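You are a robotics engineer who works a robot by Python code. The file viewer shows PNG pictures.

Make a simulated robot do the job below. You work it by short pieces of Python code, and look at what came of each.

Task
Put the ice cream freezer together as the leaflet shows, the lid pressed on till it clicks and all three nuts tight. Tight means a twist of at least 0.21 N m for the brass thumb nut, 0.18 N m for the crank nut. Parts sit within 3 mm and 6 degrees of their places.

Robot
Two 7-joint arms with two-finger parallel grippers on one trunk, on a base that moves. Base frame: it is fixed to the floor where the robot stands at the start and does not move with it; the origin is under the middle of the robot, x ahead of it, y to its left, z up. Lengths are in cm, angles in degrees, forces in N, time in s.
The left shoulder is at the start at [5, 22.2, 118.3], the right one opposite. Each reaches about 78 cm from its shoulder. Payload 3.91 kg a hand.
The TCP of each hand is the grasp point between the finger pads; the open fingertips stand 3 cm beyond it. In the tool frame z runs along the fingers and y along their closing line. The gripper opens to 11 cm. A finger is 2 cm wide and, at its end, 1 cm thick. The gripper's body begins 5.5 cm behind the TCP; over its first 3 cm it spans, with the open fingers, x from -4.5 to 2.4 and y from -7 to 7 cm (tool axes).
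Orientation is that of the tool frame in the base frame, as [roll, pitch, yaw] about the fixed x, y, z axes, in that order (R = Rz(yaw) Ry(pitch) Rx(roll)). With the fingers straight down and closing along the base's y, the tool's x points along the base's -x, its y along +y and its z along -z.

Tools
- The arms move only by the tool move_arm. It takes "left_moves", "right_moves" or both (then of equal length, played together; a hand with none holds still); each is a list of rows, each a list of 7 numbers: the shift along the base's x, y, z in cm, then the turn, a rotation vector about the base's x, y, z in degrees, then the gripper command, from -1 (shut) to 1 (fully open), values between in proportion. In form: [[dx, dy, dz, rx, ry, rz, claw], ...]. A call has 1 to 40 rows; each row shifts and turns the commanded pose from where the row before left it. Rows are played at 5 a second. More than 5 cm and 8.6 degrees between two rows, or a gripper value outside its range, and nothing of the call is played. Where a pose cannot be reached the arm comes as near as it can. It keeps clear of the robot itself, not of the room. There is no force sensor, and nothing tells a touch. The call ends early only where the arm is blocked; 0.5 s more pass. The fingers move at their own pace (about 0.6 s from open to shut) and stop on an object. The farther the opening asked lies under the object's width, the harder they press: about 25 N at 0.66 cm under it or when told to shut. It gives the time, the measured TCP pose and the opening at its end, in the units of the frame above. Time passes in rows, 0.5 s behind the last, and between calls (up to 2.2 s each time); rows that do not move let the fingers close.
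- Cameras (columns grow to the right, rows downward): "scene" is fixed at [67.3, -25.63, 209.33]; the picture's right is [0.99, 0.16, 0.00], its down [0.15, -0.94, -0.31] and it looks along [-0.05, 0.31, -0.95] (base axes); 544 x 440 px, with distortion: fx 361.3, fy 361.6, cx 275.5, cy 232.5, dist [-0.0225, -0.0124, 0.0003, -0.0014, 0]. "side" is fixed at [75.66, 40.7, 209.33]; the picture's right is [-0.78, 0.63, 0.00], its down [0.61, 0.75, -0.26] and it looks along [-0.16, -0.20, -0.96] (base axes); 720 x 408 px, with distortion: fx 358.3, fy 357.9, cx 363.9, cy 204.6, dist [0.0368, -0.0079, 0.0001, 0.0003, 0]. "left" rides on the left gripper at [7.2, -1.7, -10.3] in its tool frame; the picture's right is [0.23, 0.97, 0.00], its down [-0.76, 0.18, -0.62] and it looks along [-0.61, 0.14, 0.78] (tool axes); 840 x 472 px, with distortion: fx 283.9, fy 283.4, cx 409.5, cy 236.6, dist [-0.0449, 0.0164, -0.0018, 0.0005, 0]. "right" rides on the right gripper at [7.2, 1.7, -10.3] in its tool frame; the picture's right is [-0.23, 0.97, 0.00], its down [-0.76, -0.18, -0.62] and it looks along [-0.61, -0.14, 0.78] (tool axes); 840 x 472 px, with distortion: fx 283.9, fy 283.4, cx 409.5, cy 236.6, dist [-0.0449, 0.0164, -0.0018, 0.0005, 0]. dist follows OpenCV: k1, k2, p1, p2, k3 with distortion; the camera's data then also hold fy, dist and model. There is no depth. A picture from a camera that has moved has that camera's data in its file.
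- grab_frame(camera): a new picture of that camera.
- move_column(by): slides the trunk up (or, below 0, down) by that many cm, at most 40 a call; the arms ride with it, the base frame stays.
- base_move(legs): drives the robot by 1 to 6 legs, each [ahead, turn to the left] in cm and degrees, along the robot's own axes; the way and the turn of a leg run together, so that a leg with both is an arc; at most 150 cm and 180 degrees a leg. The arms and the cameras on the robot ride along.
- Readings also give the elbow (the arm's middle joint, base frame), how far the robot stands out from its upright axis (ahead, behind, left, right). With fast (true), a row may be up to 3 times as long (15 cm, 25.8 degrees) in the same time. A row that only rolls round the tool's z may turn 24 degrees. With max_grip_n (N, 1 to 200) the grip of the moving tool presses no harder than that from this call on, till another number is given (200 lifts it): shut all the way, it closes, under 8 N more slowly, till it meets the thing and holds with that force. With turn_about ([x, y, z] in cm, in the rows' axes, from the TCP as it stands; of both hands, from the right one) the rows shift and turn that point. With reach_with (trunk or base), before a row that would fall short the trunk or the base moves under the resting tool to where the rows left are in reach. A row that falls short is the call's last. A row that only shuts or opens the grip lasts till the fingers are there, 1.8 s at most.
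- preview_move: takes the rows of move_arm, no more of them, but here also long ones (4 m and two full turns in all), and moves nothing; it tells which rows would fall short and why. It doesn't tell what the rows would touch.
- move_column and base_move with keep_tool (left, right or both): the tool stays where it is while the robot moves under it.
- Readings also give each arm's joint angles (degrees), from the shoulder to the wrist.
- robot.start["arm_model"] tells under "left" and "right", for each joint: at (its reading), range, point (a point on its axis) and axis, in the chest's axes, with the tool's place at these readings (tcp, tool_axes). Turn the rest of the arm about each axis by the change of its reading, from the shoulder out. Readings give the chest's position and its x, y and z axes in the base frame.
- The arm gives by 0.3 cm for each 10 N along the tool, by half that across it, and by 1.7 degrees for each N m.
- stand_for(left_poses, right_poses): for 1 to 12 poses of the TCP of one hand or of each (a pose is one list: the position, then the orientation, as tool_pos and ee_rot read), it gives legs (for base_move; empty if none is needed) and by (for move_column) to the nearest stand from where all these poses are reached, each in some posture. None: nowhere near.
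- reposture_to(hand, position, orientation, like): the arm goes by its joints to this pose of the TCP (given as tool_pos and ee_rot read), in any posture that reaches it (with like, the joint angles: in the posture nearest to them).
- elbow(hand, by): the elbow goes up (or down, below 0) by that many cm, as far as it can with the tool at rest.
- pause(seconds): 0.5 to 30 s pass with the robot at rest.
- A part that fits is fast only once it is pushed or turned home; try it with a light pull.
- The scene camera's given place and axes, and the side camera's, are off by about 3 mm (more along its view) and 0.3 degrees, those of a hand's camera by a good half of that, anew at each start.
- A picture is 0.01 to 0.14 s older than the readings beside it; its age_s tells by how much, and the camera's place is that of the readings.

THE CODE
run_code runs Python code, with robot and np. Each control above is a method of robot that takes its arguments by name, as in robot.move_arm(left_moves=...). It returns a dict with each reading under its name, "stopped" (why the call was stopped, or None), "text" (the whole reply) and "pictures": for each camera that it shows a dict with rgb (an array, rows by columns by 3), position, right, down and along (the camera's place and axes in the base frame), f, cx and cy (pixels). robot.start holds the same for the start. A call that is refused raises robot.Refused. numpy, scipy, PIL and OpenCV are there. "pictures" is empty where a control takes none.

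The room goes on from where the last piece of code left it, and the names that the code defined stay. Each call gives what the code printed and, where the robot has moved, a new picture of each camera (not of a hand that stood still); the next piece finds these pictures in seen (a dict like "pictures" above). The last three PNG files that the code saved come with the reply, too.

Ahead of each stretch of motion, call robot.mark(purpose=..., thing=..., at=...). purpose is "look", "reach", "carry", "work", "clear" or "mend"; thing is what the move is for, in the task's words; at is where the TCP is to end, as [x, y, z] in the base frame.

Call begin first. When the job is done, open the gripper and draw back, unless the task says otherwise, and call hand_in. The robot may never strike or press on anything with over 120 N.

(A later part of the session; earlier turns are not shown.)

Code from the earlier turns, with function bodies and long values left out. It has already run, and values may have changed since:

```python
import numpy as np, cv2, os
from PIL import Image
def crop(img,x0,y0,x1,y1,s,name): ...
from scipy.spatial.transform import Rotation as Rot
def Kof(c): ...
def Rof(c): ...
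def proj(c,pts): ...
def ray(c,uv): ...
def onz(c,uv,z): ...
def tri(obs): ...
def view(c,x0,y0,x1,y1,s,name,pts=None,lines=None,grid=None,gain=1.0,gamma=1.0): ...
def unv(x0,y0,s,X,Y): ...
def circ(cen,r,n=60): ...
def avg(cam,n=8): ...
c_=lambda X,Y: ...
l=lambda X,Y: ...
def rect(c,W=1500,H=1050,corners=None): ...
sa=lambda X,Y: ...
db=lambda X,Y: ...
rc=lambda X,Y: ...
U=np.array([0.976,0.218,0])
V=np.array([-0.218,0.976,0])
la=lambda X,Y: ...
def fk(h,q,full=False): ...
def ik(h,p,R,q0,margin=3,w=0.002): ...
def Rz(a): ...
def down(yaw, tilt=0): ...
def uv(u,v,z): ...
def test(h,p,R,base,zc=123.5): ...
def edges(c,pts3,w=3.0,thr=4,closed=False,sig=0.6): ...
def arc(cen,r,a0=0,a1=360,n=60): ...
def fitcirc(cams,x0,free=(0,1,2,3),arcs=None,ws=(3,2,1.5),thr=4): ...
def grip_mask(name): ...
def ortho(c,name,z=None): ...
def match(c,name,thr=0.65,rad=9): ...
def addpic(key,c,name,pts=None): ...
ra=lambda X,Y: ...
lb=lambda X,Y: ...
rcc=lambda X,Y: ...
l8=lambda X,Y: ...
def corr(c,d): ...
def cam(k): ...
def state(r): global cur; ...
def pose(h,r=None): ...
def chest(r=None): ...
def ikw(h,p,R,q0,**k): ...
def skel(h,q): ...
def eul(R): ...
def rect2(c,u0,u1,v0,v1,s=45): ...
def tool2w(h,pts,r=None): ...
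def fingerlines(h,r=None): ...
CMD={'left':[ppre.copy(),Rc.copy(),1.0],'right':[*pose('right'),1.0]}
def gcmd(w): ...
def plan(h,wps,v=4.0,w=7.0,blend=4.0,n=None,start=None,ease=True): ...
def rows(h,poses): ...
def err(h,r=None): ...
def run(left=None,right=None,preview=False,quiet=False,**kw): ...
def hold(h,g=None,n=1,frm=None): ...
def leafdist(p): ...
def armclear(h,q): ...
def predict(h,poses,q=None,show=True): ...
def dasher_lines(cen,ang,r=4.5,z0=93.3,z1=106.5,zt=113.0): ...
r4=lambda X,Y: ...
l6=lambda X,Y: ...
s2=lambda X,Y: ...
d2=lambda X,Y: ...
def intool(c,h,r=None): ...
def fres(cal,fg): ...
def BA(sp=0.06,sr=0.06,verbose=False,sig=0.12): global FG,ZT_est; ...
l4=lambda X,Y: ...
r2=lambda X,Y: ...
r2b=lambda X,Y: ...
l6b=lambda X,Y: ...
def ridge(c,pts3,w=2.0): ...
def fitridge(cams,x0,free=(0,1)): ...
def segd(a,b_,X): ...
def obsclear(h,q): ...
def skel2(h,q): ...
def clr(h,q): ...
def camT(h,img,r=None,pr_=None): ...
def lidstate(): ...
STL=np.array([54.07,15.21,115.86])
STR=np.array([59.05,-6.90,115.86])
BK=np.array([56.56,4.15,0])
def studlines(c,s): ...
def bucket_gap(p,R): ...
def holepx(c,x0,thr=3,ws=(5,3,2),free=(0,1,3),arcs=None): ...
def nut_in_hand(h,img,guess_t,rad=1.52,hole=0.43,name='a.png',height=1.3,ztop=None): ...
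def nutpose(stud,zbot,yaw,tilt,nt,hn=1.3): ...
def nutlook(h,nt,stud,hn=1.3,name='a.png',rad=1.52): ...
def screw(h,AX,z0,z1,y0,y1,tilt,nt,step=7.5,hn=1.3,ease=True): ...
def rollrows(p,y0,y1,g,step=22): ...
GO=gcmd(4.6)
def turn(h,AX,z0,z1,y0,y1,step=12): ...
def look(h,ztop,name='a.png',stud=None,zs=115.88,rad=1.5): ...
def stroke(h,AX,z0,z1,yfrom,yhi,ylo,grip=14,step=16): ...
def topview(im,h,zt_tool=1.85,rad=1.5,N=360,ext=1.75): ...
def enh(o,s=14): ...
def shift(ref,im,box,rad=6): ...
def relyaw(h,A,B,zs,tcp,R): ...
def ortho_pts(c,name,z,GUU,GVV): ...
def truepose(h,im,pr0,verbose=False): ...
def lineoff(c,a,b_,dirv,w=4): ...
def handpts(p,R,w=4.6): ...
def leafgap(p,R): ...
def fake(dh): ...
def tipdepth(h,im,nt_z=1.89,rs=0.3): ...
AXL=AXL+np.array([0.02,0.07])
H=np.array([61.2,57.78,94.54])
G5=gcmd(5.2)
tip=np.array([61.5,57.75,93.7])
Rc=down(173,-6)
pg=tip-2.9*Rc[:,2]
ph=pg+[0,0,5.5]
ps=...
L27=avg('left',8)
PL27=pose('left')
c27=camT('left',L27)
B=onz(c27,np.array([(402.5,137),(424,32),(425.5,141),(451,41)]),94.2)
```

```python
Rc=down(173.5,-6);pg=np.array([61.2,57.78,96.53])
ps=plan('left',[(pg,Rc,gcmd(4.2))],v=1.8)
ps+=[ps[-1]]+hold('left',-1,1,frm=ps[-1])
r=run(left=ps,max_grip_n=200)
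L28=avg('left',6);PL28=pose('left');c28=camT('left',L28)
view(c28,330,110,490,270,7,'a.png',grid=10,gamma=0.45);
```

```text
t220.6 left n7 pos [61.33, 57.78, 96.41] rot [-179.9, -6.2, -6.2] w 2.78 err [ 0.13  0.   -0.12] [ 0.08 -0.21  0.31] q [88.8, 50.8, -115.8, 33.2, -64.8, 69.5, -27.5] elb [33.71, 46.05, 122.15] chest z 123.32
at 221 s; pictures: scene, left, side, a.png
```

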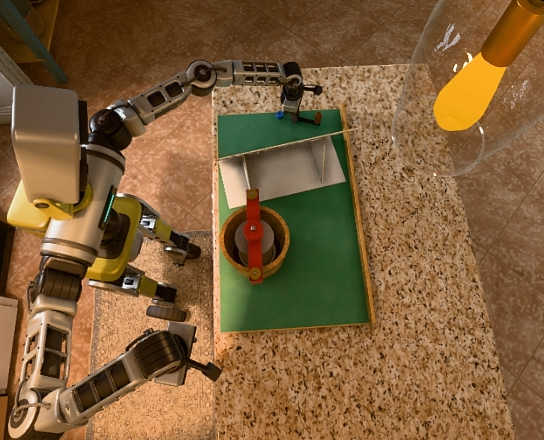

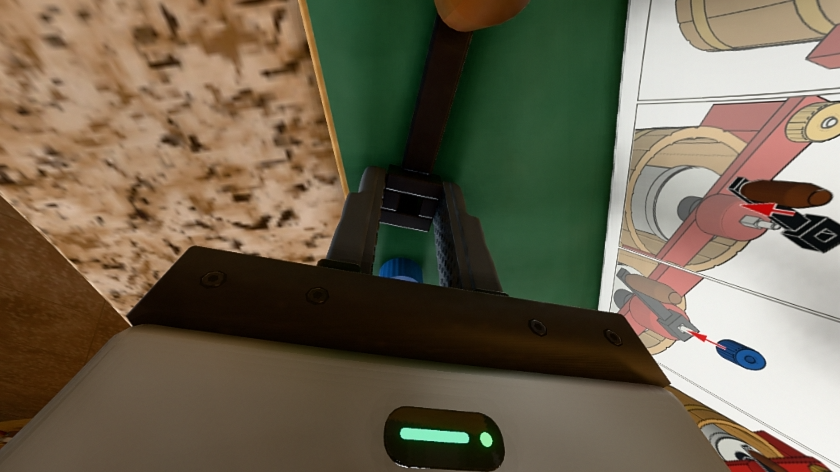

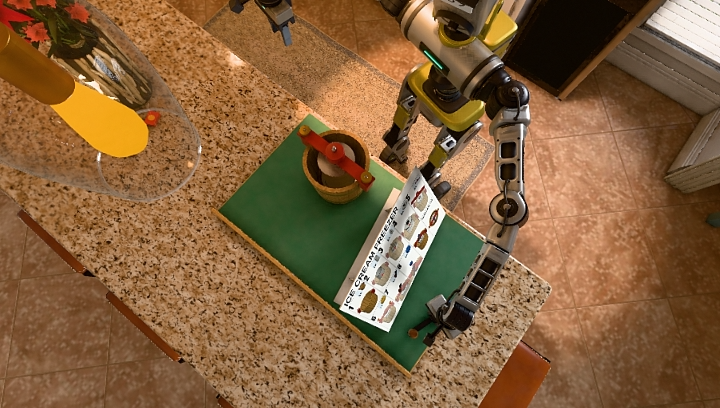

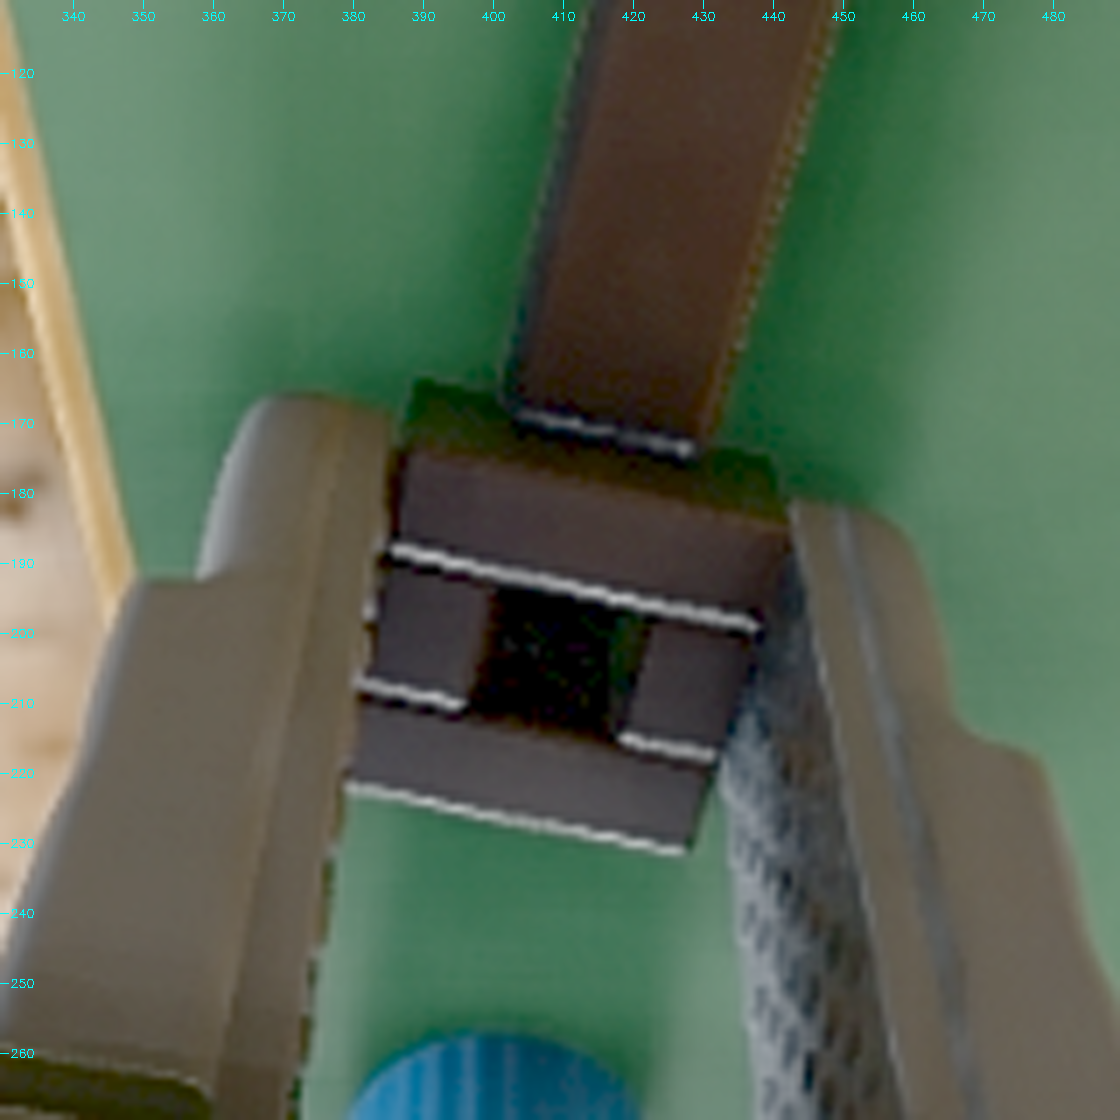

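```python
p,R=PL28;zt=94.55
C=onz(c28,np.array([(386.5,173.3),(443,185.5),(427.5,232),(378,222)]),zt);Hh=onz(c28,np.array([(400,193.3),(422.7,197.7),(418,215.3),(396,211)]),zt)
print(C.mean(0),Hh.mean(0),[round(np.linalg.norm(C[i]-C[(i+1)%4]),2) for i in range(4)],[round(np.linalg.norm(Hh[i]-Hh[(i+1)%4]),2) for i in range(4)])
B=onz(c28,np.array([(401.5,165),(414,110),(432.5,172),(449.5,110)]),94.0);print([np.degrees(np.arctan2(*(B[i+1]-B[i])[[1,0]])) for i in (0,2)])
ct=R.T@(Hh.mean(0)-p);print('hole top in tool',ct)
HC=1.18
def crankpose(xy,zbot,yaw,tilt=-6.2):
    Rr=down(yaw,tilt);return np.array([xy[0],xy[1],zbot+HC])-Rr@ct,Rr
def crankgap(p,Rr):
    pts=[p+Rr@(ct+down(0,-6.2).T@np.array([-d,0,z])) for d in(-1.4,3,6,10.6) for z in(-HC,5.2)]
    return round(float(min(leafdist(x) for x in pts)),1)
HUB=np.array([BK[0],BK[1]])+0.1*U[:2]
phv,Rh=crankpose(HUB+2.0*V[:2],124.0,12.6);print(phv)
p0=CMD['left'][0]
ps=plan('left',[(p0+[0,0,6],down(168,-6),-1),([59.5,53,118],down(140,-6),-1),([57.5,40,127.5],down(100,-6),-1),([56.3,22,127.8],down(55,-6),-1),(phv,Rh,-1)],v=3.6,w=7.5)
print(len(ps),[leafgap(p,R) for p,R,g in ps],[crankgap(p,R) for p,R,g in ps])
q=predict('left',ps[::3]+ps[-1:])
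run(left=ps+plan('left',[(*crankpose(HUB,117.2,12.6),-1)],start=ps[-1]),preview=True)
```

```text
[61.32 57.8  94.55] [61.32 57.78 94.55] [np.float64(2.79), np.float64(2.73), np.float64(2.69), np.float64(2.7)] [np.float64(1.15), np.float64(1.01), np.float64(1.16), np.float64(1.0)]
[np.float64(-6.422944016713687), np.float64(-5.6990802829048945)]
hole top in tool [-0.22  0.01  1.85]
[ 56.21   6.12 127.04]
25 [7.8, 9.1, 10.5, 11.6, 12.8, 14.0, 14.6, 14.5, 13.9, 13.4, 12.6, 11.2, 9.3, 7.1, 5.5, 5.2, 5.2, 5.3, 6.2, 7.6, 9.4, 11.5, 13.7, 16.0, 17.2] [5.3, 6.3, 7.0, 7.3, 7.6, 8.0, 7.9, 7.0, 5.8, 4.7, 3.9, 4.1, 4.8, 5.1, 5.0, 5.1, 5.1, 5.8, 7.5, 9.6, 11.9, 14.3, 16.8, 18.3, 18.9]
[61.2 57.8 98.3] [  91.   51. -116.   34.  -66.   72.  -29.] 0.0 [ 33.  47. 123.] [22.2, 21.8, 11.5]
[ 60.6  56.  108.4] [ 106.   55. -116.   44.  -71.   83.  -37.] 0.0 [ 31.  48. 128.] [24.8, 26.0, 15.3]
[ 59.5  52.5 117.8] [ 118.   55. -114.   49.  -73.   96.  -49.] 0.0 [ 30.  48. 131.] [25.9, 28.8, 17.6]
[ 58.4  45.7 123.3] [ 124.   53. -111.   58.  -71.  103.  -58.] 0.0 [ 30.  47. 134.] [26.3, 28.7, 15.4]
[ 57.4  38.3 127.4] [ 127.   48. -107.   63.  -67.  108.  -67.] 0.0 [ 31.  45. 136.] [26.1, 28.2, 12.1]
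[ 56.8  29.7 127.7] [ 125.   42. -103.   70.  -63.  107.  -75.] 0.0 [ 33.  43. 137.] [25.0, 25.4, 8.2]
[ 56.3  21.1 127.7] [123.  33. -99.  71. -60. 107. -86.] 0.0 [ 35.  39. 137.] [22.8, 23.1, 10.2]
[ 56.2  12.9 127.4] [ 120.   21.  -96.   66.  -59.  107. -100.] 0.0 [ 38.  33. 138.] [19.9, 20.7, 15.7]
[ 56.2   6.1 127. ] [ 119.    9.  -94.   58.  -60.  108. -114.] 0.0 [ 40.  27. 137.] [17.6, 18.6, 21.2]
[ 56.2   6.1 127. ] [ 119.    9.  -94.   58.  -60.  108. -114.] 0.0 [ 40.  27. 137.] [17.6, 18.6, 21.2]
preview 28 rows: every row is in reach
at 221 s; pictures: scene, side
```

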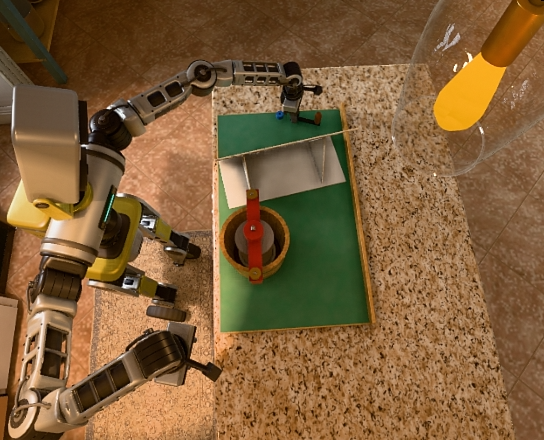

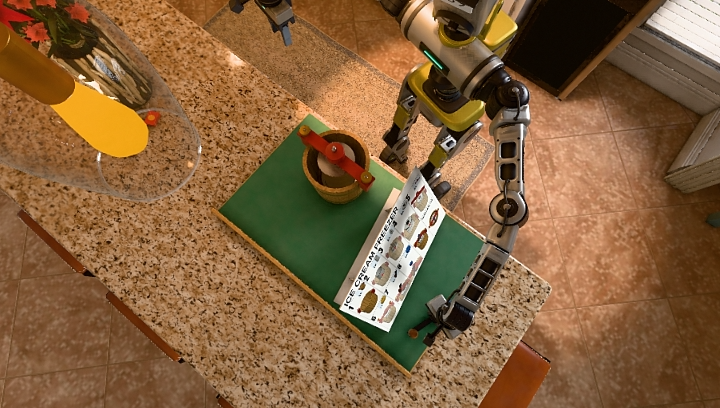

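```python
ps=plan('left',[(p0+[0,0,6],down(168,-6),-1),([59.8,55,119],down(142,-6),-1),([57.8,43,128.3],down(104,-6),-1),([56.3,22,128.3],down(55,-6),-1),(phv,Rh,-1)],v=3.6,w=7.5)
print(len(ps),min(leafgap(p,R) for p,R,g in ps),min(crankgap(p,R) for p,R,g in ps))
t=robot.preview_move(left_moves=rows('left',ps))['text'];print(t)
if 'every row is in reach' in t:
    robot.mark(purpose='carry',thing='crank',at=[float(x) for x in crankpose(HUB,117.25,12.6)[0]])
    r=run(left=ps,max_grip_n=200)
    L29=avg('left',8);PL29=pose('left');c29=camT('left',L29)
    view(c29,320,80,490,270,6,'a.png',grid=10,gamma=0.55,lines=[proj(c29,arc([*HUB,120.0],0.4)),proj(c29,arc([*HUB,117.25],2.7))]);
```

```text
25 5.7 5.3
every row is in reach
t226.0 left n25 pos [56.27, 6.11, 126.99] rot [180.0, -6.1, -167.3] w 2.78 err [ 0.06 -0.01 -0.05] [ 0.02 -0.1   0.1 ] q [120.1, 8.7, -96.4, 58.4, -57.8, 106.6, -114.6] elb [39.15, 27.1, 138.33] chest z 123.28
at 226 s; pictures: scene, left, side, a.png
```

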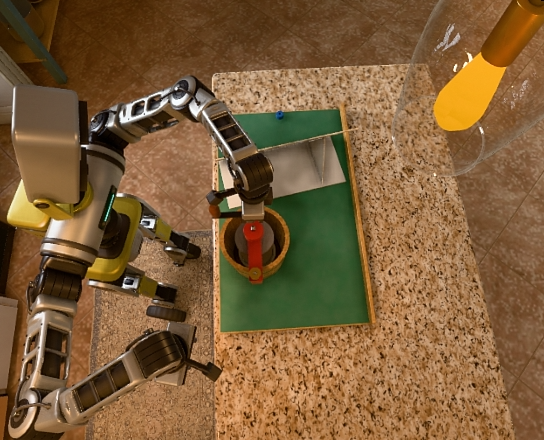

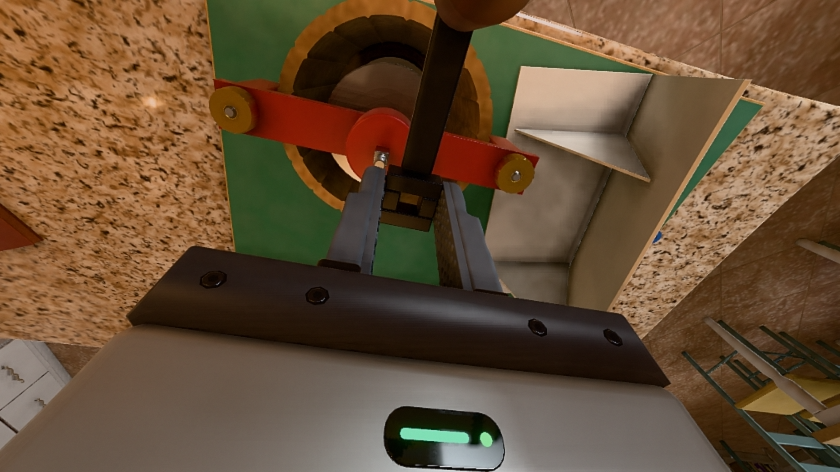

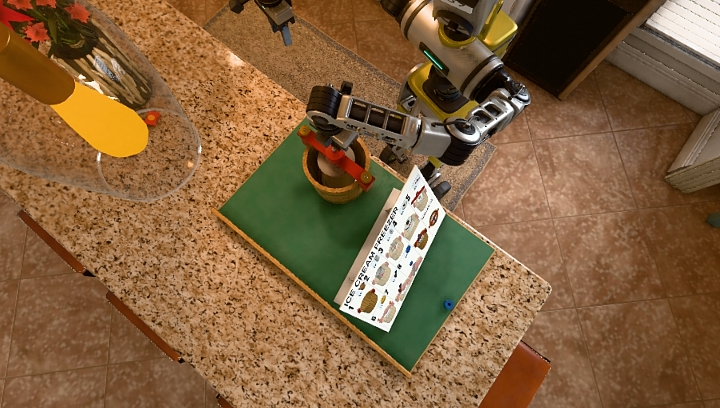

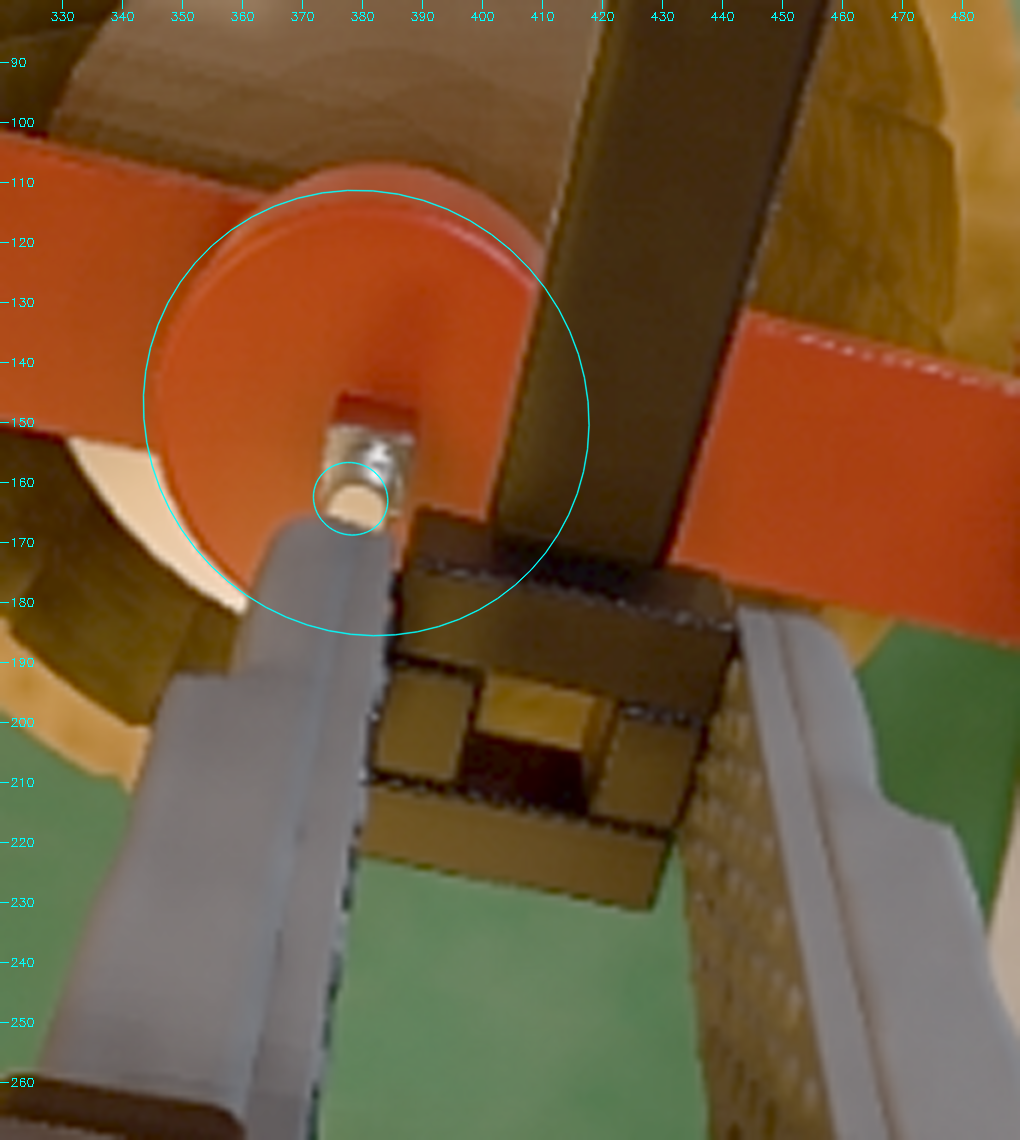

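```python
print('stud tip',onz(c29,np.array([(379.3,164.7)]),120.0))
xh,e,n=fitcirc([c29],[HUB[0]+0.1,HUB[1]+0.1,117.25,2.55],free=(0,1,3),arcs=[(200,345)],ws=(2,1.5,1.2),thr=2);print('hub',xh,e,n)
for S in (STL,STR):
    x,e,n=fitcirc([c29],[S[0],S[1],115.57,1.52],free=(0,1),ws=(4,2,1.5));print('nut',S,x,e,n)
E=onz(c29,np.array([(447,131.2),(489,143.3),(320,100.5),(362,112)]),114.27);d=E[1]-E[2];print('bar dir',np.degrees(np.arctan2(d[1],d[0])))
B=onz(c29,np.array([(401.5,165),(420,80),(432.5,172),(457.5,80)]),124.6);print([np.degrees(np.arctan2(*(B[i+1]-B[i])[[1,0]])) for i in (0,2)])
p,R=PL29;w=p+R@ct;print('hole top',w)
sq=lambda c,a,yaw=12.6:np.array([c+Rz(yaw)@np.array([sx*a/2,sy*a/2,0]) for sx,sy in((1,1),(1,-1),(-1,-1),(-1,1),(1,1))])
a=view(c29,362,135,400,175,18,None,grid=5,gamma=0.7)
b=view(c29,362,135,400,175,18,None,grid=5,gamma=0.7,lines=[proj(c29,sq(np.r_[xh[:2],117.25],1.0)),proj(c29,sq(np.r_[xh[:2],118.4],1.0)),proj(c29,arc([*xh[:2],120.0],0.33))])
Image.fromarray(np.hstack([a,b])).save('a.png')
view(c29,330,95,450,240,7,'b.png',grid=10,gamma=0.55,lines=[proj(c29,arc(xh[:3],xh[3])),proj(c29,sq(w,1.1)),proj(c29,sq(w,2.78)),proj(c29,sq(w-[0,0,HC],1.1))]);
```

```text
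stud tip [[ 56.74   4.3  120.  ]]
hub [ 56.69   4.31 117.25   2.7 ] 0.12174488192388033 53
nut [ 54.07  15.21 115.86] [ 54.26  15.26 115.57   1.52] 0.13151761170937187 50
nut [ 59.05  -6.9  115.86] [ 59.16  -6.93 115.57   1.52] 0.16136242255919603 52
bar dir 101.88393675996488
[np.float64(-167.00099435269783), np.float64(-166.6653481424089)]
hole top [ 56.29   6.12 125.13]
at 226 s; pictures: a.png, b.png
```

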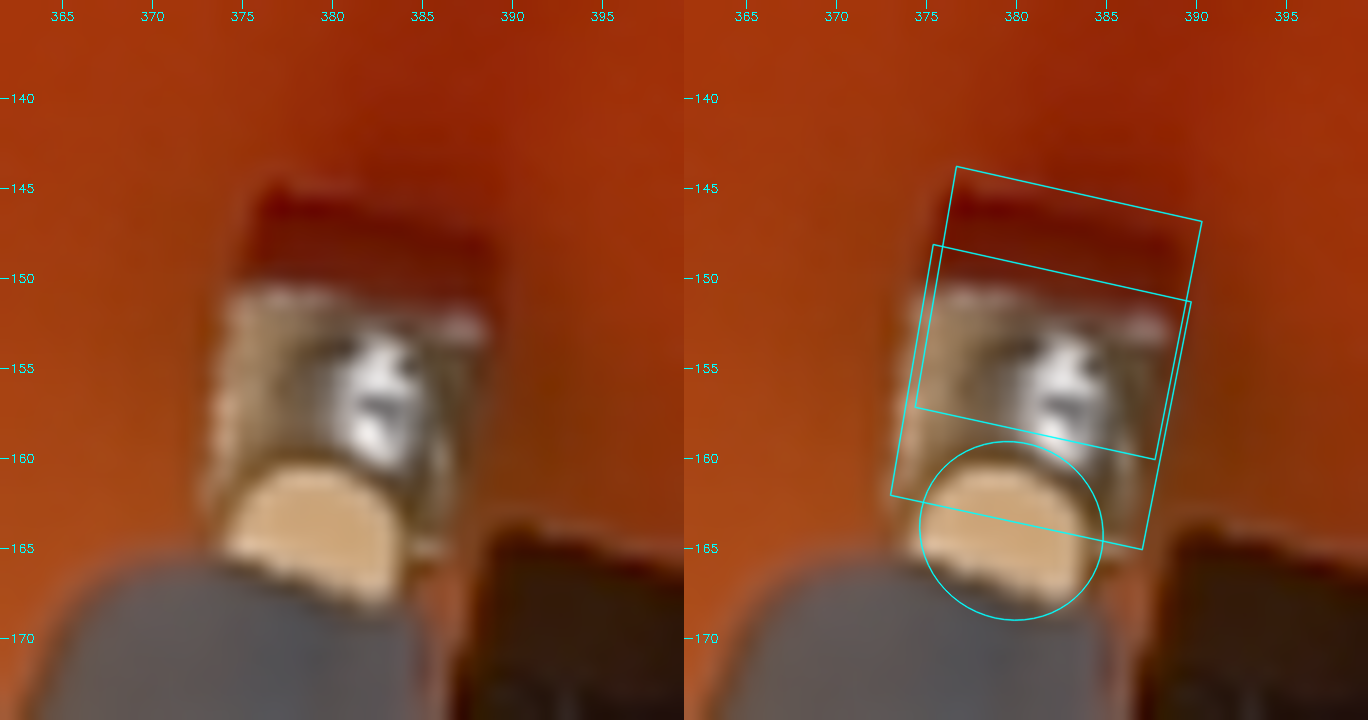

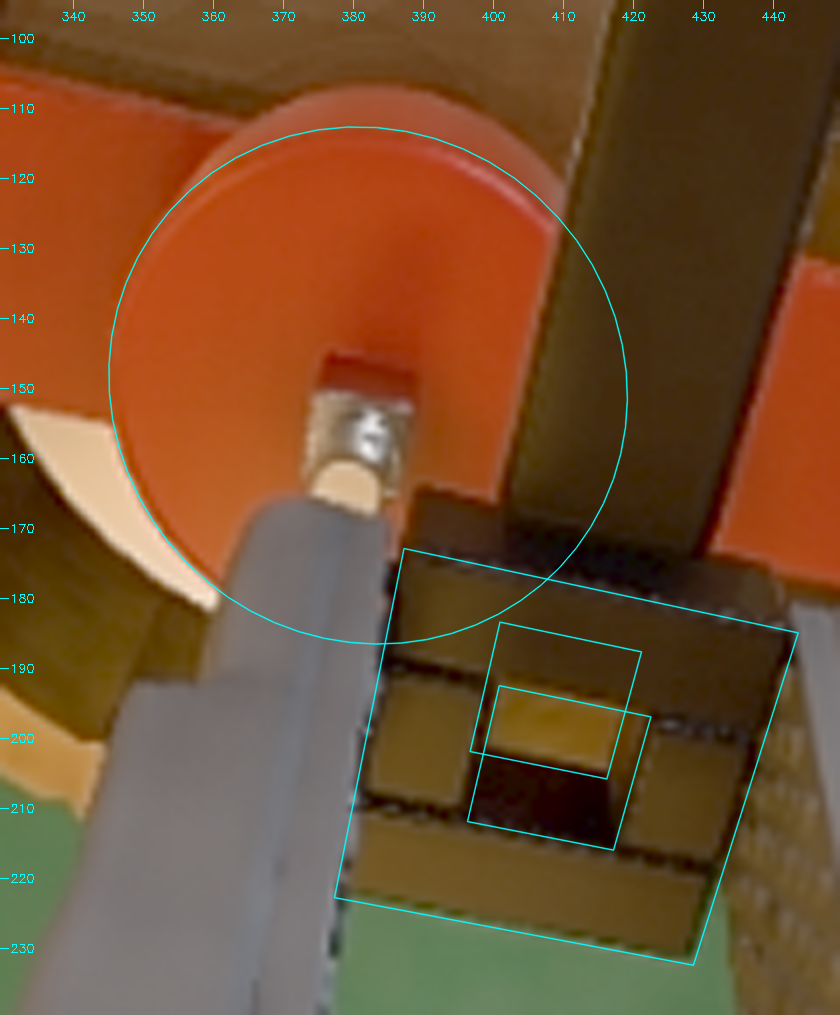

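```python
HUB=np.array([56.78,4.29])
e0=err('left')[0];print(e0)
Rh=down(12.0,-6.2)
def cp(z,xy=None): return crankpose(HUB if xy is None else xy,z,12.0)[0]-0.5*e0*[1,1,0]
ps=plan('left',[(cp(122.3),Rh,-1),(cp(120.4),Rh,-1)],v=1.0,blend=1.0)
r=run(left=ps)
L30=avg('left',8);PL30=pose('left');c30=camT('left',L30);p,R=PL30;w=p+R@ct;print('hole top',w)
a=view(c30,375,165,445,235,10,None,grid=5,gamma=0.55)
b=view(c30,375,165,445,235,10,None,grid=5,gamma=0.55,lines=[proj(c30,sq(w,1.1)),proj(c30,arc([*w[:2],120.0],0.31))])
Image.fromarray(np.hstack([a,b])).save('a.png')
```

```text
[ 0.06 -0.01 -0.05]
t227.7 left n6 pos [56.8, 4.24, 123.26] rot [-179.9, -6.0, -167.8] w 2.78 err [ 0.06 -0.04 -0.18] [-0.06 -0.22  0.21] q [116.6, 7.1, -97.1, 59.6, -59.6, 102.6, -113.6] elb [40.16, 26.12, 136.45] chest z 123.28
hole top [ 56.82   4.25 121.4 ]
at 228 s; pictures: scene, left, side, a.png
```

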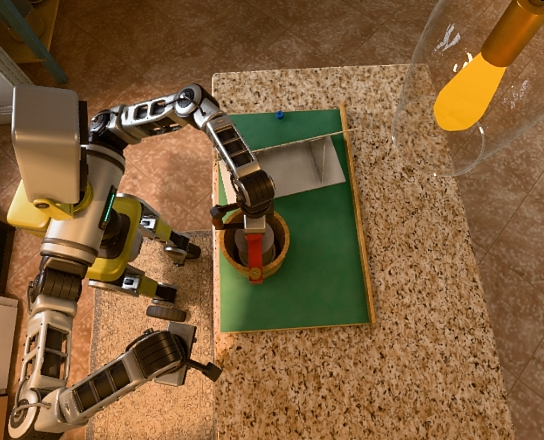

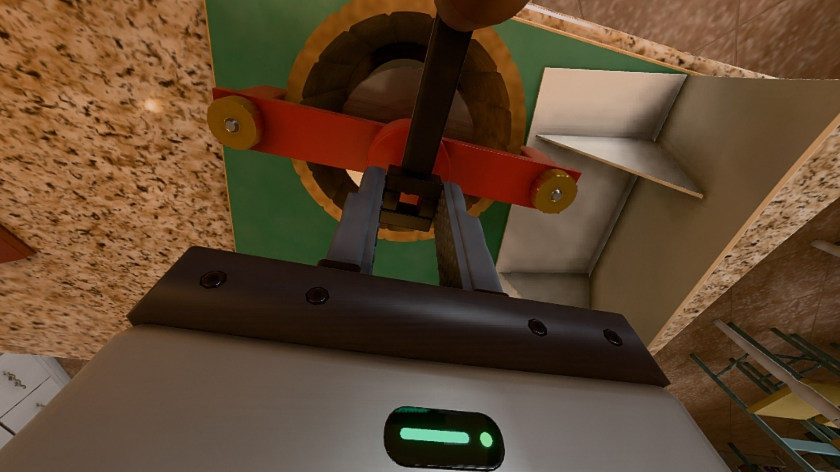

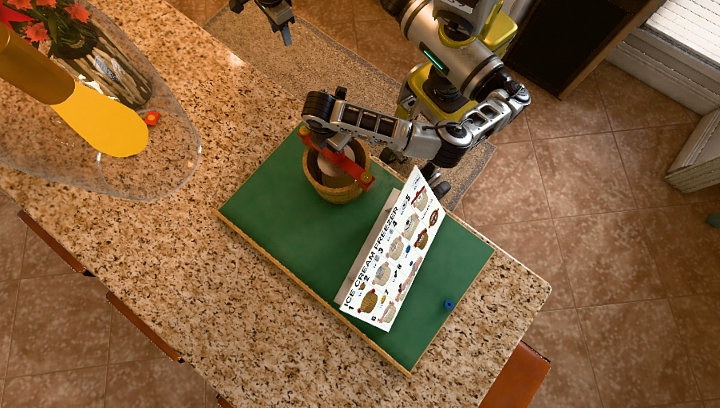

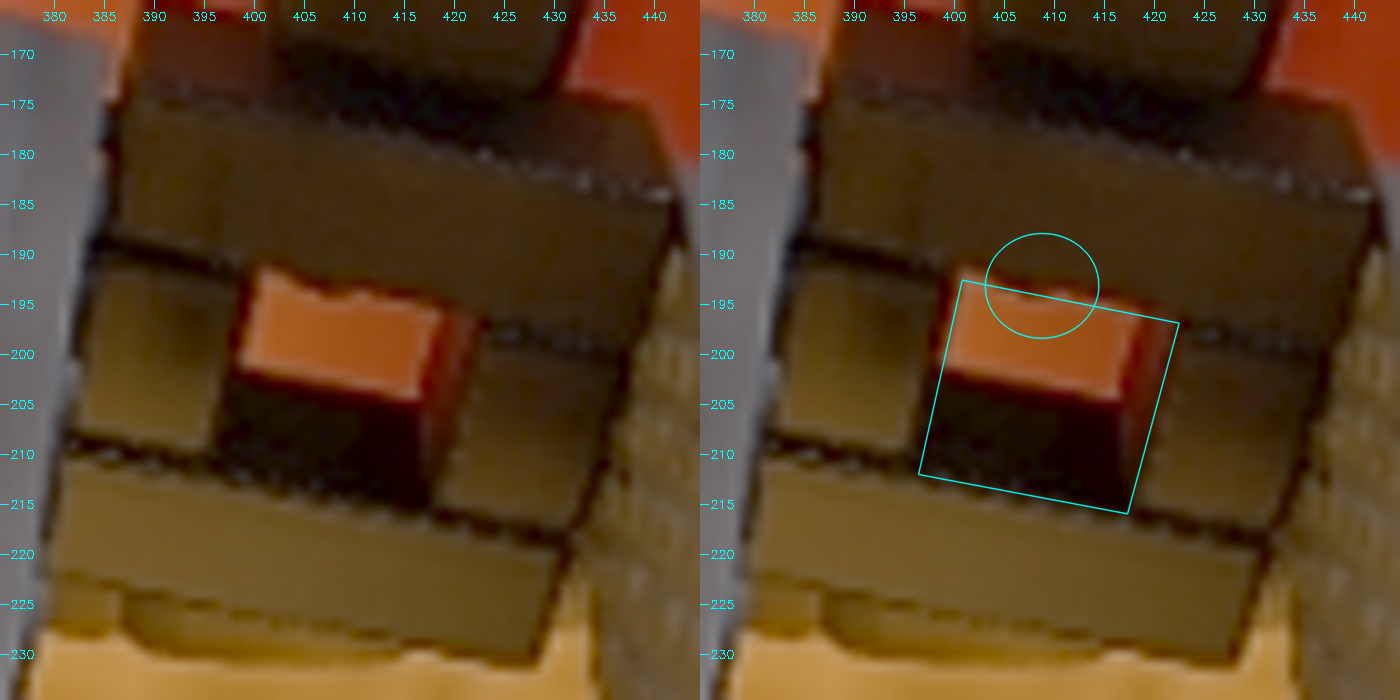

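```python
for c in (c29,c30):
    o=[]
    for S in (STL,STR):
        x,e,n=fitcirc([c],[S[0]+0.15,S[1],115.57,1.52],free=(0,1,3),ws=(4,2,1.5));o.append(x);print('nut',x,round(e,2),n)
    print('mid',(o[0]+o[1])/2,'dist',np.linalg.norm(o[0][:2]-o[1][:2]))
print('true dist',np.linalg.norm(STL[:2]-STR[:2]))
print(truepose('left',L29,PL29),truepose('left',L30,PL30))
ims=[]
for c in (c29,c30):
    row=[]
    for S in (STL,STR):
        u=proj(c,S)[0];row.append(view(c,u[0]-32,u[1]-32,u[0]+32,u[1]+32,9,None,grid=5,gamma=0.7,lines=[proj(c,arc(S,0.3))])[:570,:570])
    ims.append(np.hstack(row))
Image.fromarray(np.vstack(ims)).save('a.png')
view(c30,350,105,470,205,10,'b.png',grid=5,gamma=0.6,lines=[proj(c30,arc([*HUB,117.25],2.7)),proj(c30,arc([*HUB,114.27],2.7))]);
```

```text
nut [ 54.24  15.27 115.57   1.54] 0.19 54
nut [ 59.16  -6.93 115.57   1.52] 0.15 52
mid [ 56.7    4.17 115.57   1.53] dist 22.73357346498444
nut [ 54.15  14.97 115.57   1.53] 0.24 56
nut [ 58.99  -6.99 115.57   1.51] 0.26 53
mid [ 56.57   3.99 115.57   1.52] dist 22.48228770565187
true dist 22.663903017794617
(array([-0.1 ,  0.04, -0.08, -0.08,  0.08,  0.08]), 299, 0.039) (array([-0.07,  0.06,  0.01, -0.02,  0.22,  0.28]), 196, 0.047)
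at 228 s; pictures: a.png, b.png
```

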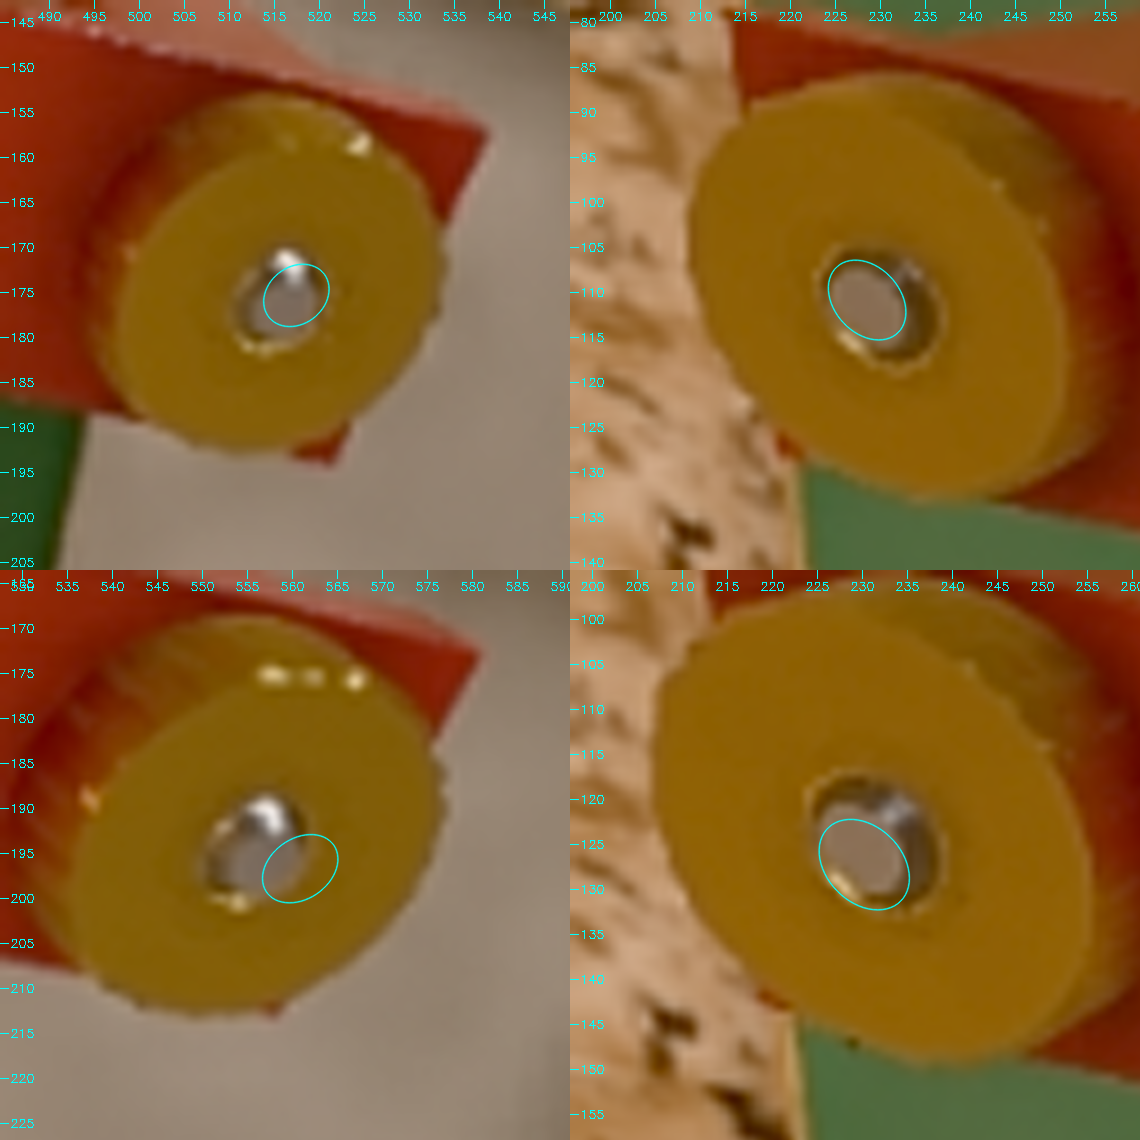

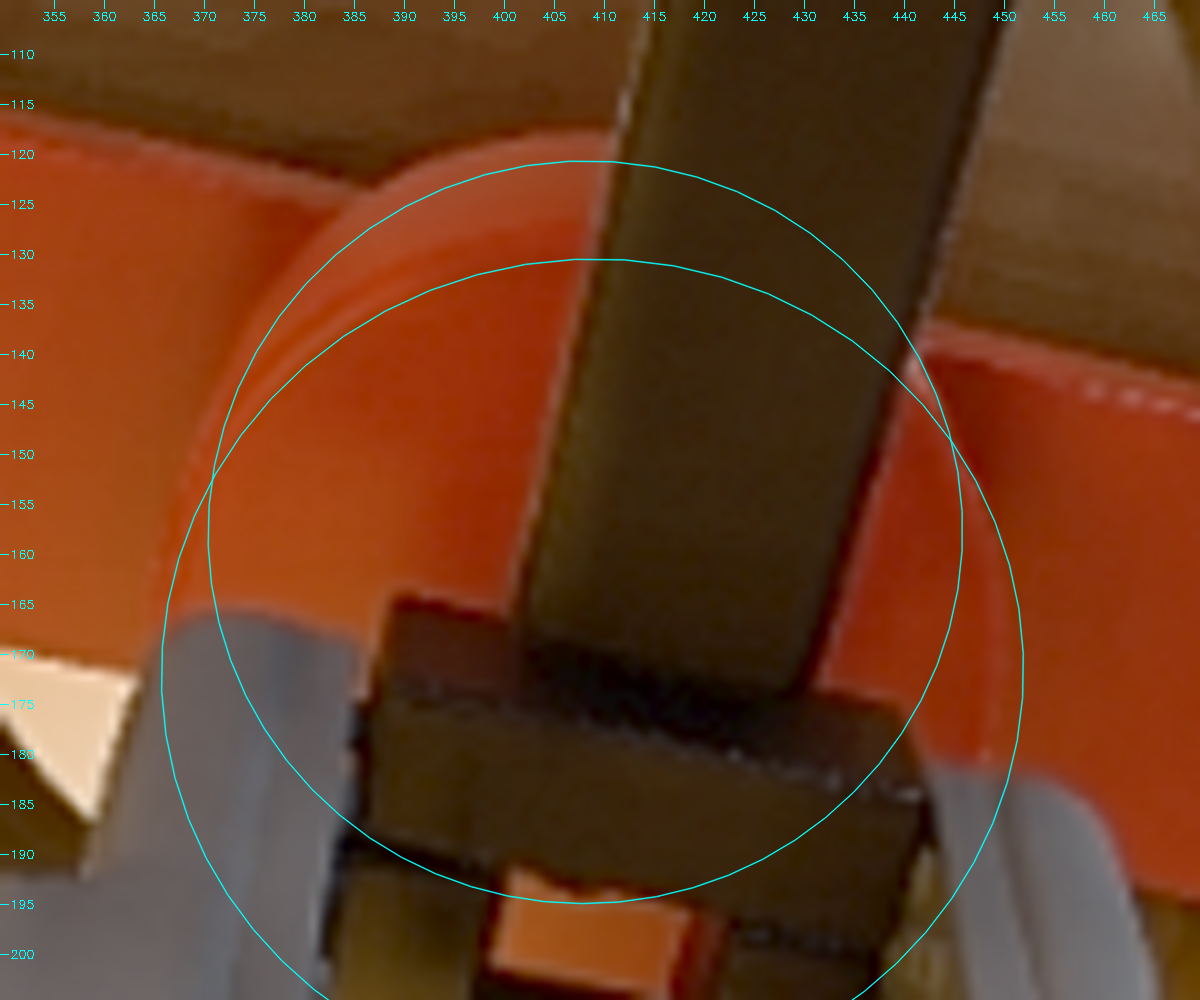

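```python
HUB2=HUB+[-0.10,-0.10]
ps=[(cp(120.25,HUB2),Rh,-1)]
ps+=plan('left',[(cp(117.9,HUB2),Rh,-1)],v=0.5,start=ps[-1],ease=False)
r=run(left=ps)
def cranklook(name='a.png'):
    im=avg('left',6);pr=pose('left');tp=truepose('left',im,pr);print('true',tp)
    pt=(pr[0]+tp[0][3:],Rot.from_rotvec(np.radians(tp[0][:3])).as_matrix()@pr[1])
    c=camT('left',im,pr_=pt);w=pt[0]+pt[1]@ct;print('hole top',w,'underside',round(w[2]-HC,2))
    a=view(c,375,165,445,235,10,None,grid=5,gamma=0.55)
    b=view(c,375,165,445,235,10,None,grid=5,gamma=0.55,lines=[proj(c,sq(w,1.1)),proj(c,arc([*w[:2],120.08],0.31))])
    Image.fromarray(np.hstack([a,b])).save(name);return im,pt
L31,PL31=cranklook()
```

```text
t229.2 left n6 pos [56.68, 4.18, 120.78] rot [180.0, -6.1, -167.8] w 2.78 err [ 0.04 -0.   -0.16] [ 0.02 -0.1   0.2 ] q [114.4, 8.3, -97.8, 63.4, -60.9, 99.6, -112.1] elb [40.87, 26.67, 135.21] chest z 123.28
true (array([-0.04, -0.03, -0.01,  0.  ,  0.16,  0.21]), 176, 0.042)
hole top [ 56.7    4.35 119.13] underside 117.95
at 229 s; pictures: scene, left, side, a.png
```

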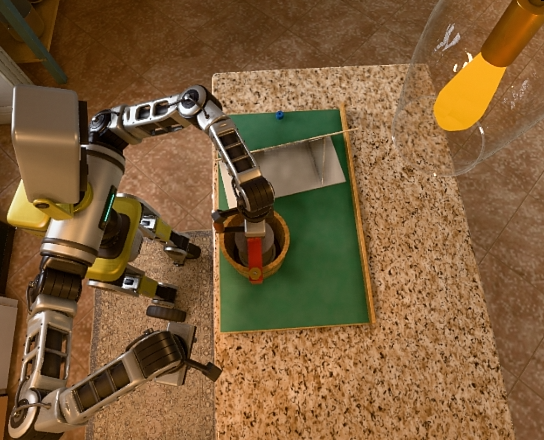

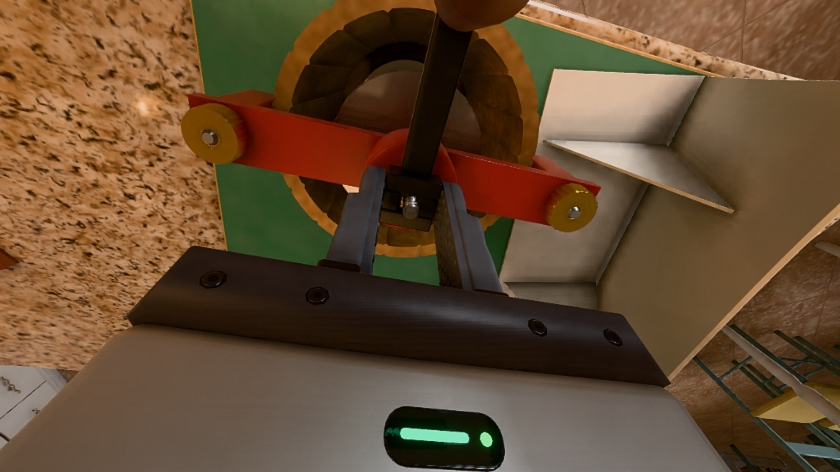

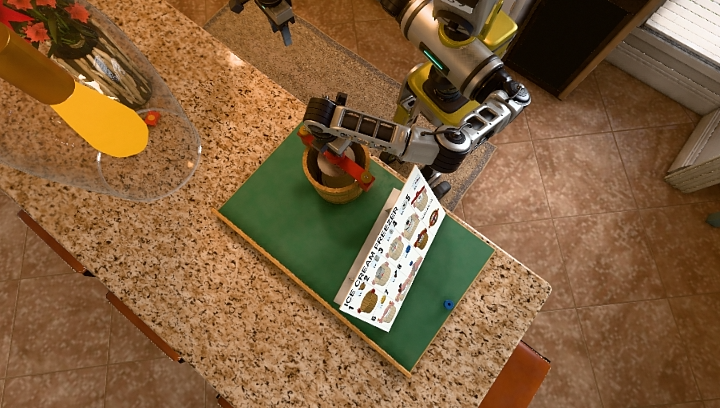

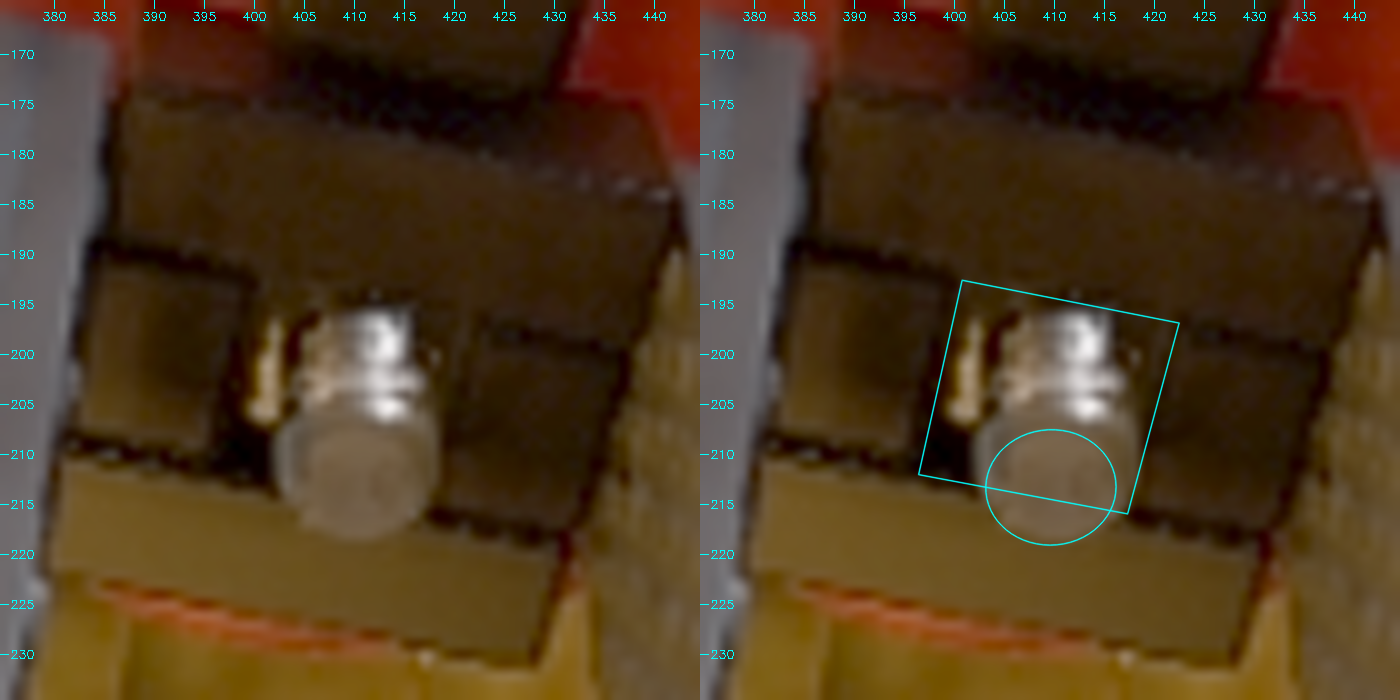

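```python
robot.mark(purpose='work',thing='crank',at=[float(x) for x in cp(117.25,HUB2)])
r=run(left=plan('left',[(cp(116.85,HUB2),Rh,-1)],v=0.35,ease=False))
L32,PL32=cranklook()
```

```text
t230.2 left n4 pos [56.73, 4.11, 120.46] rot [-179.8, -6.1, -167.8] w 2.78 err [ 0.09 -0.07  0.57] [-0.17 -0.14  0.22] q [114.7, 8.5, -99.2, 64.0, -60.0, 98.2, -112.4] elb [40.66, 26.9, 135.53] chest z 123.34
true (array([-0.07, -0.02, -0.02, -0.05,  0.26,  0.15]), 173, 0.041)
hole top [ 56.7    4.37 118.75] underside 117.57
at 230 s; pictures: scene, left, side, a.png
```

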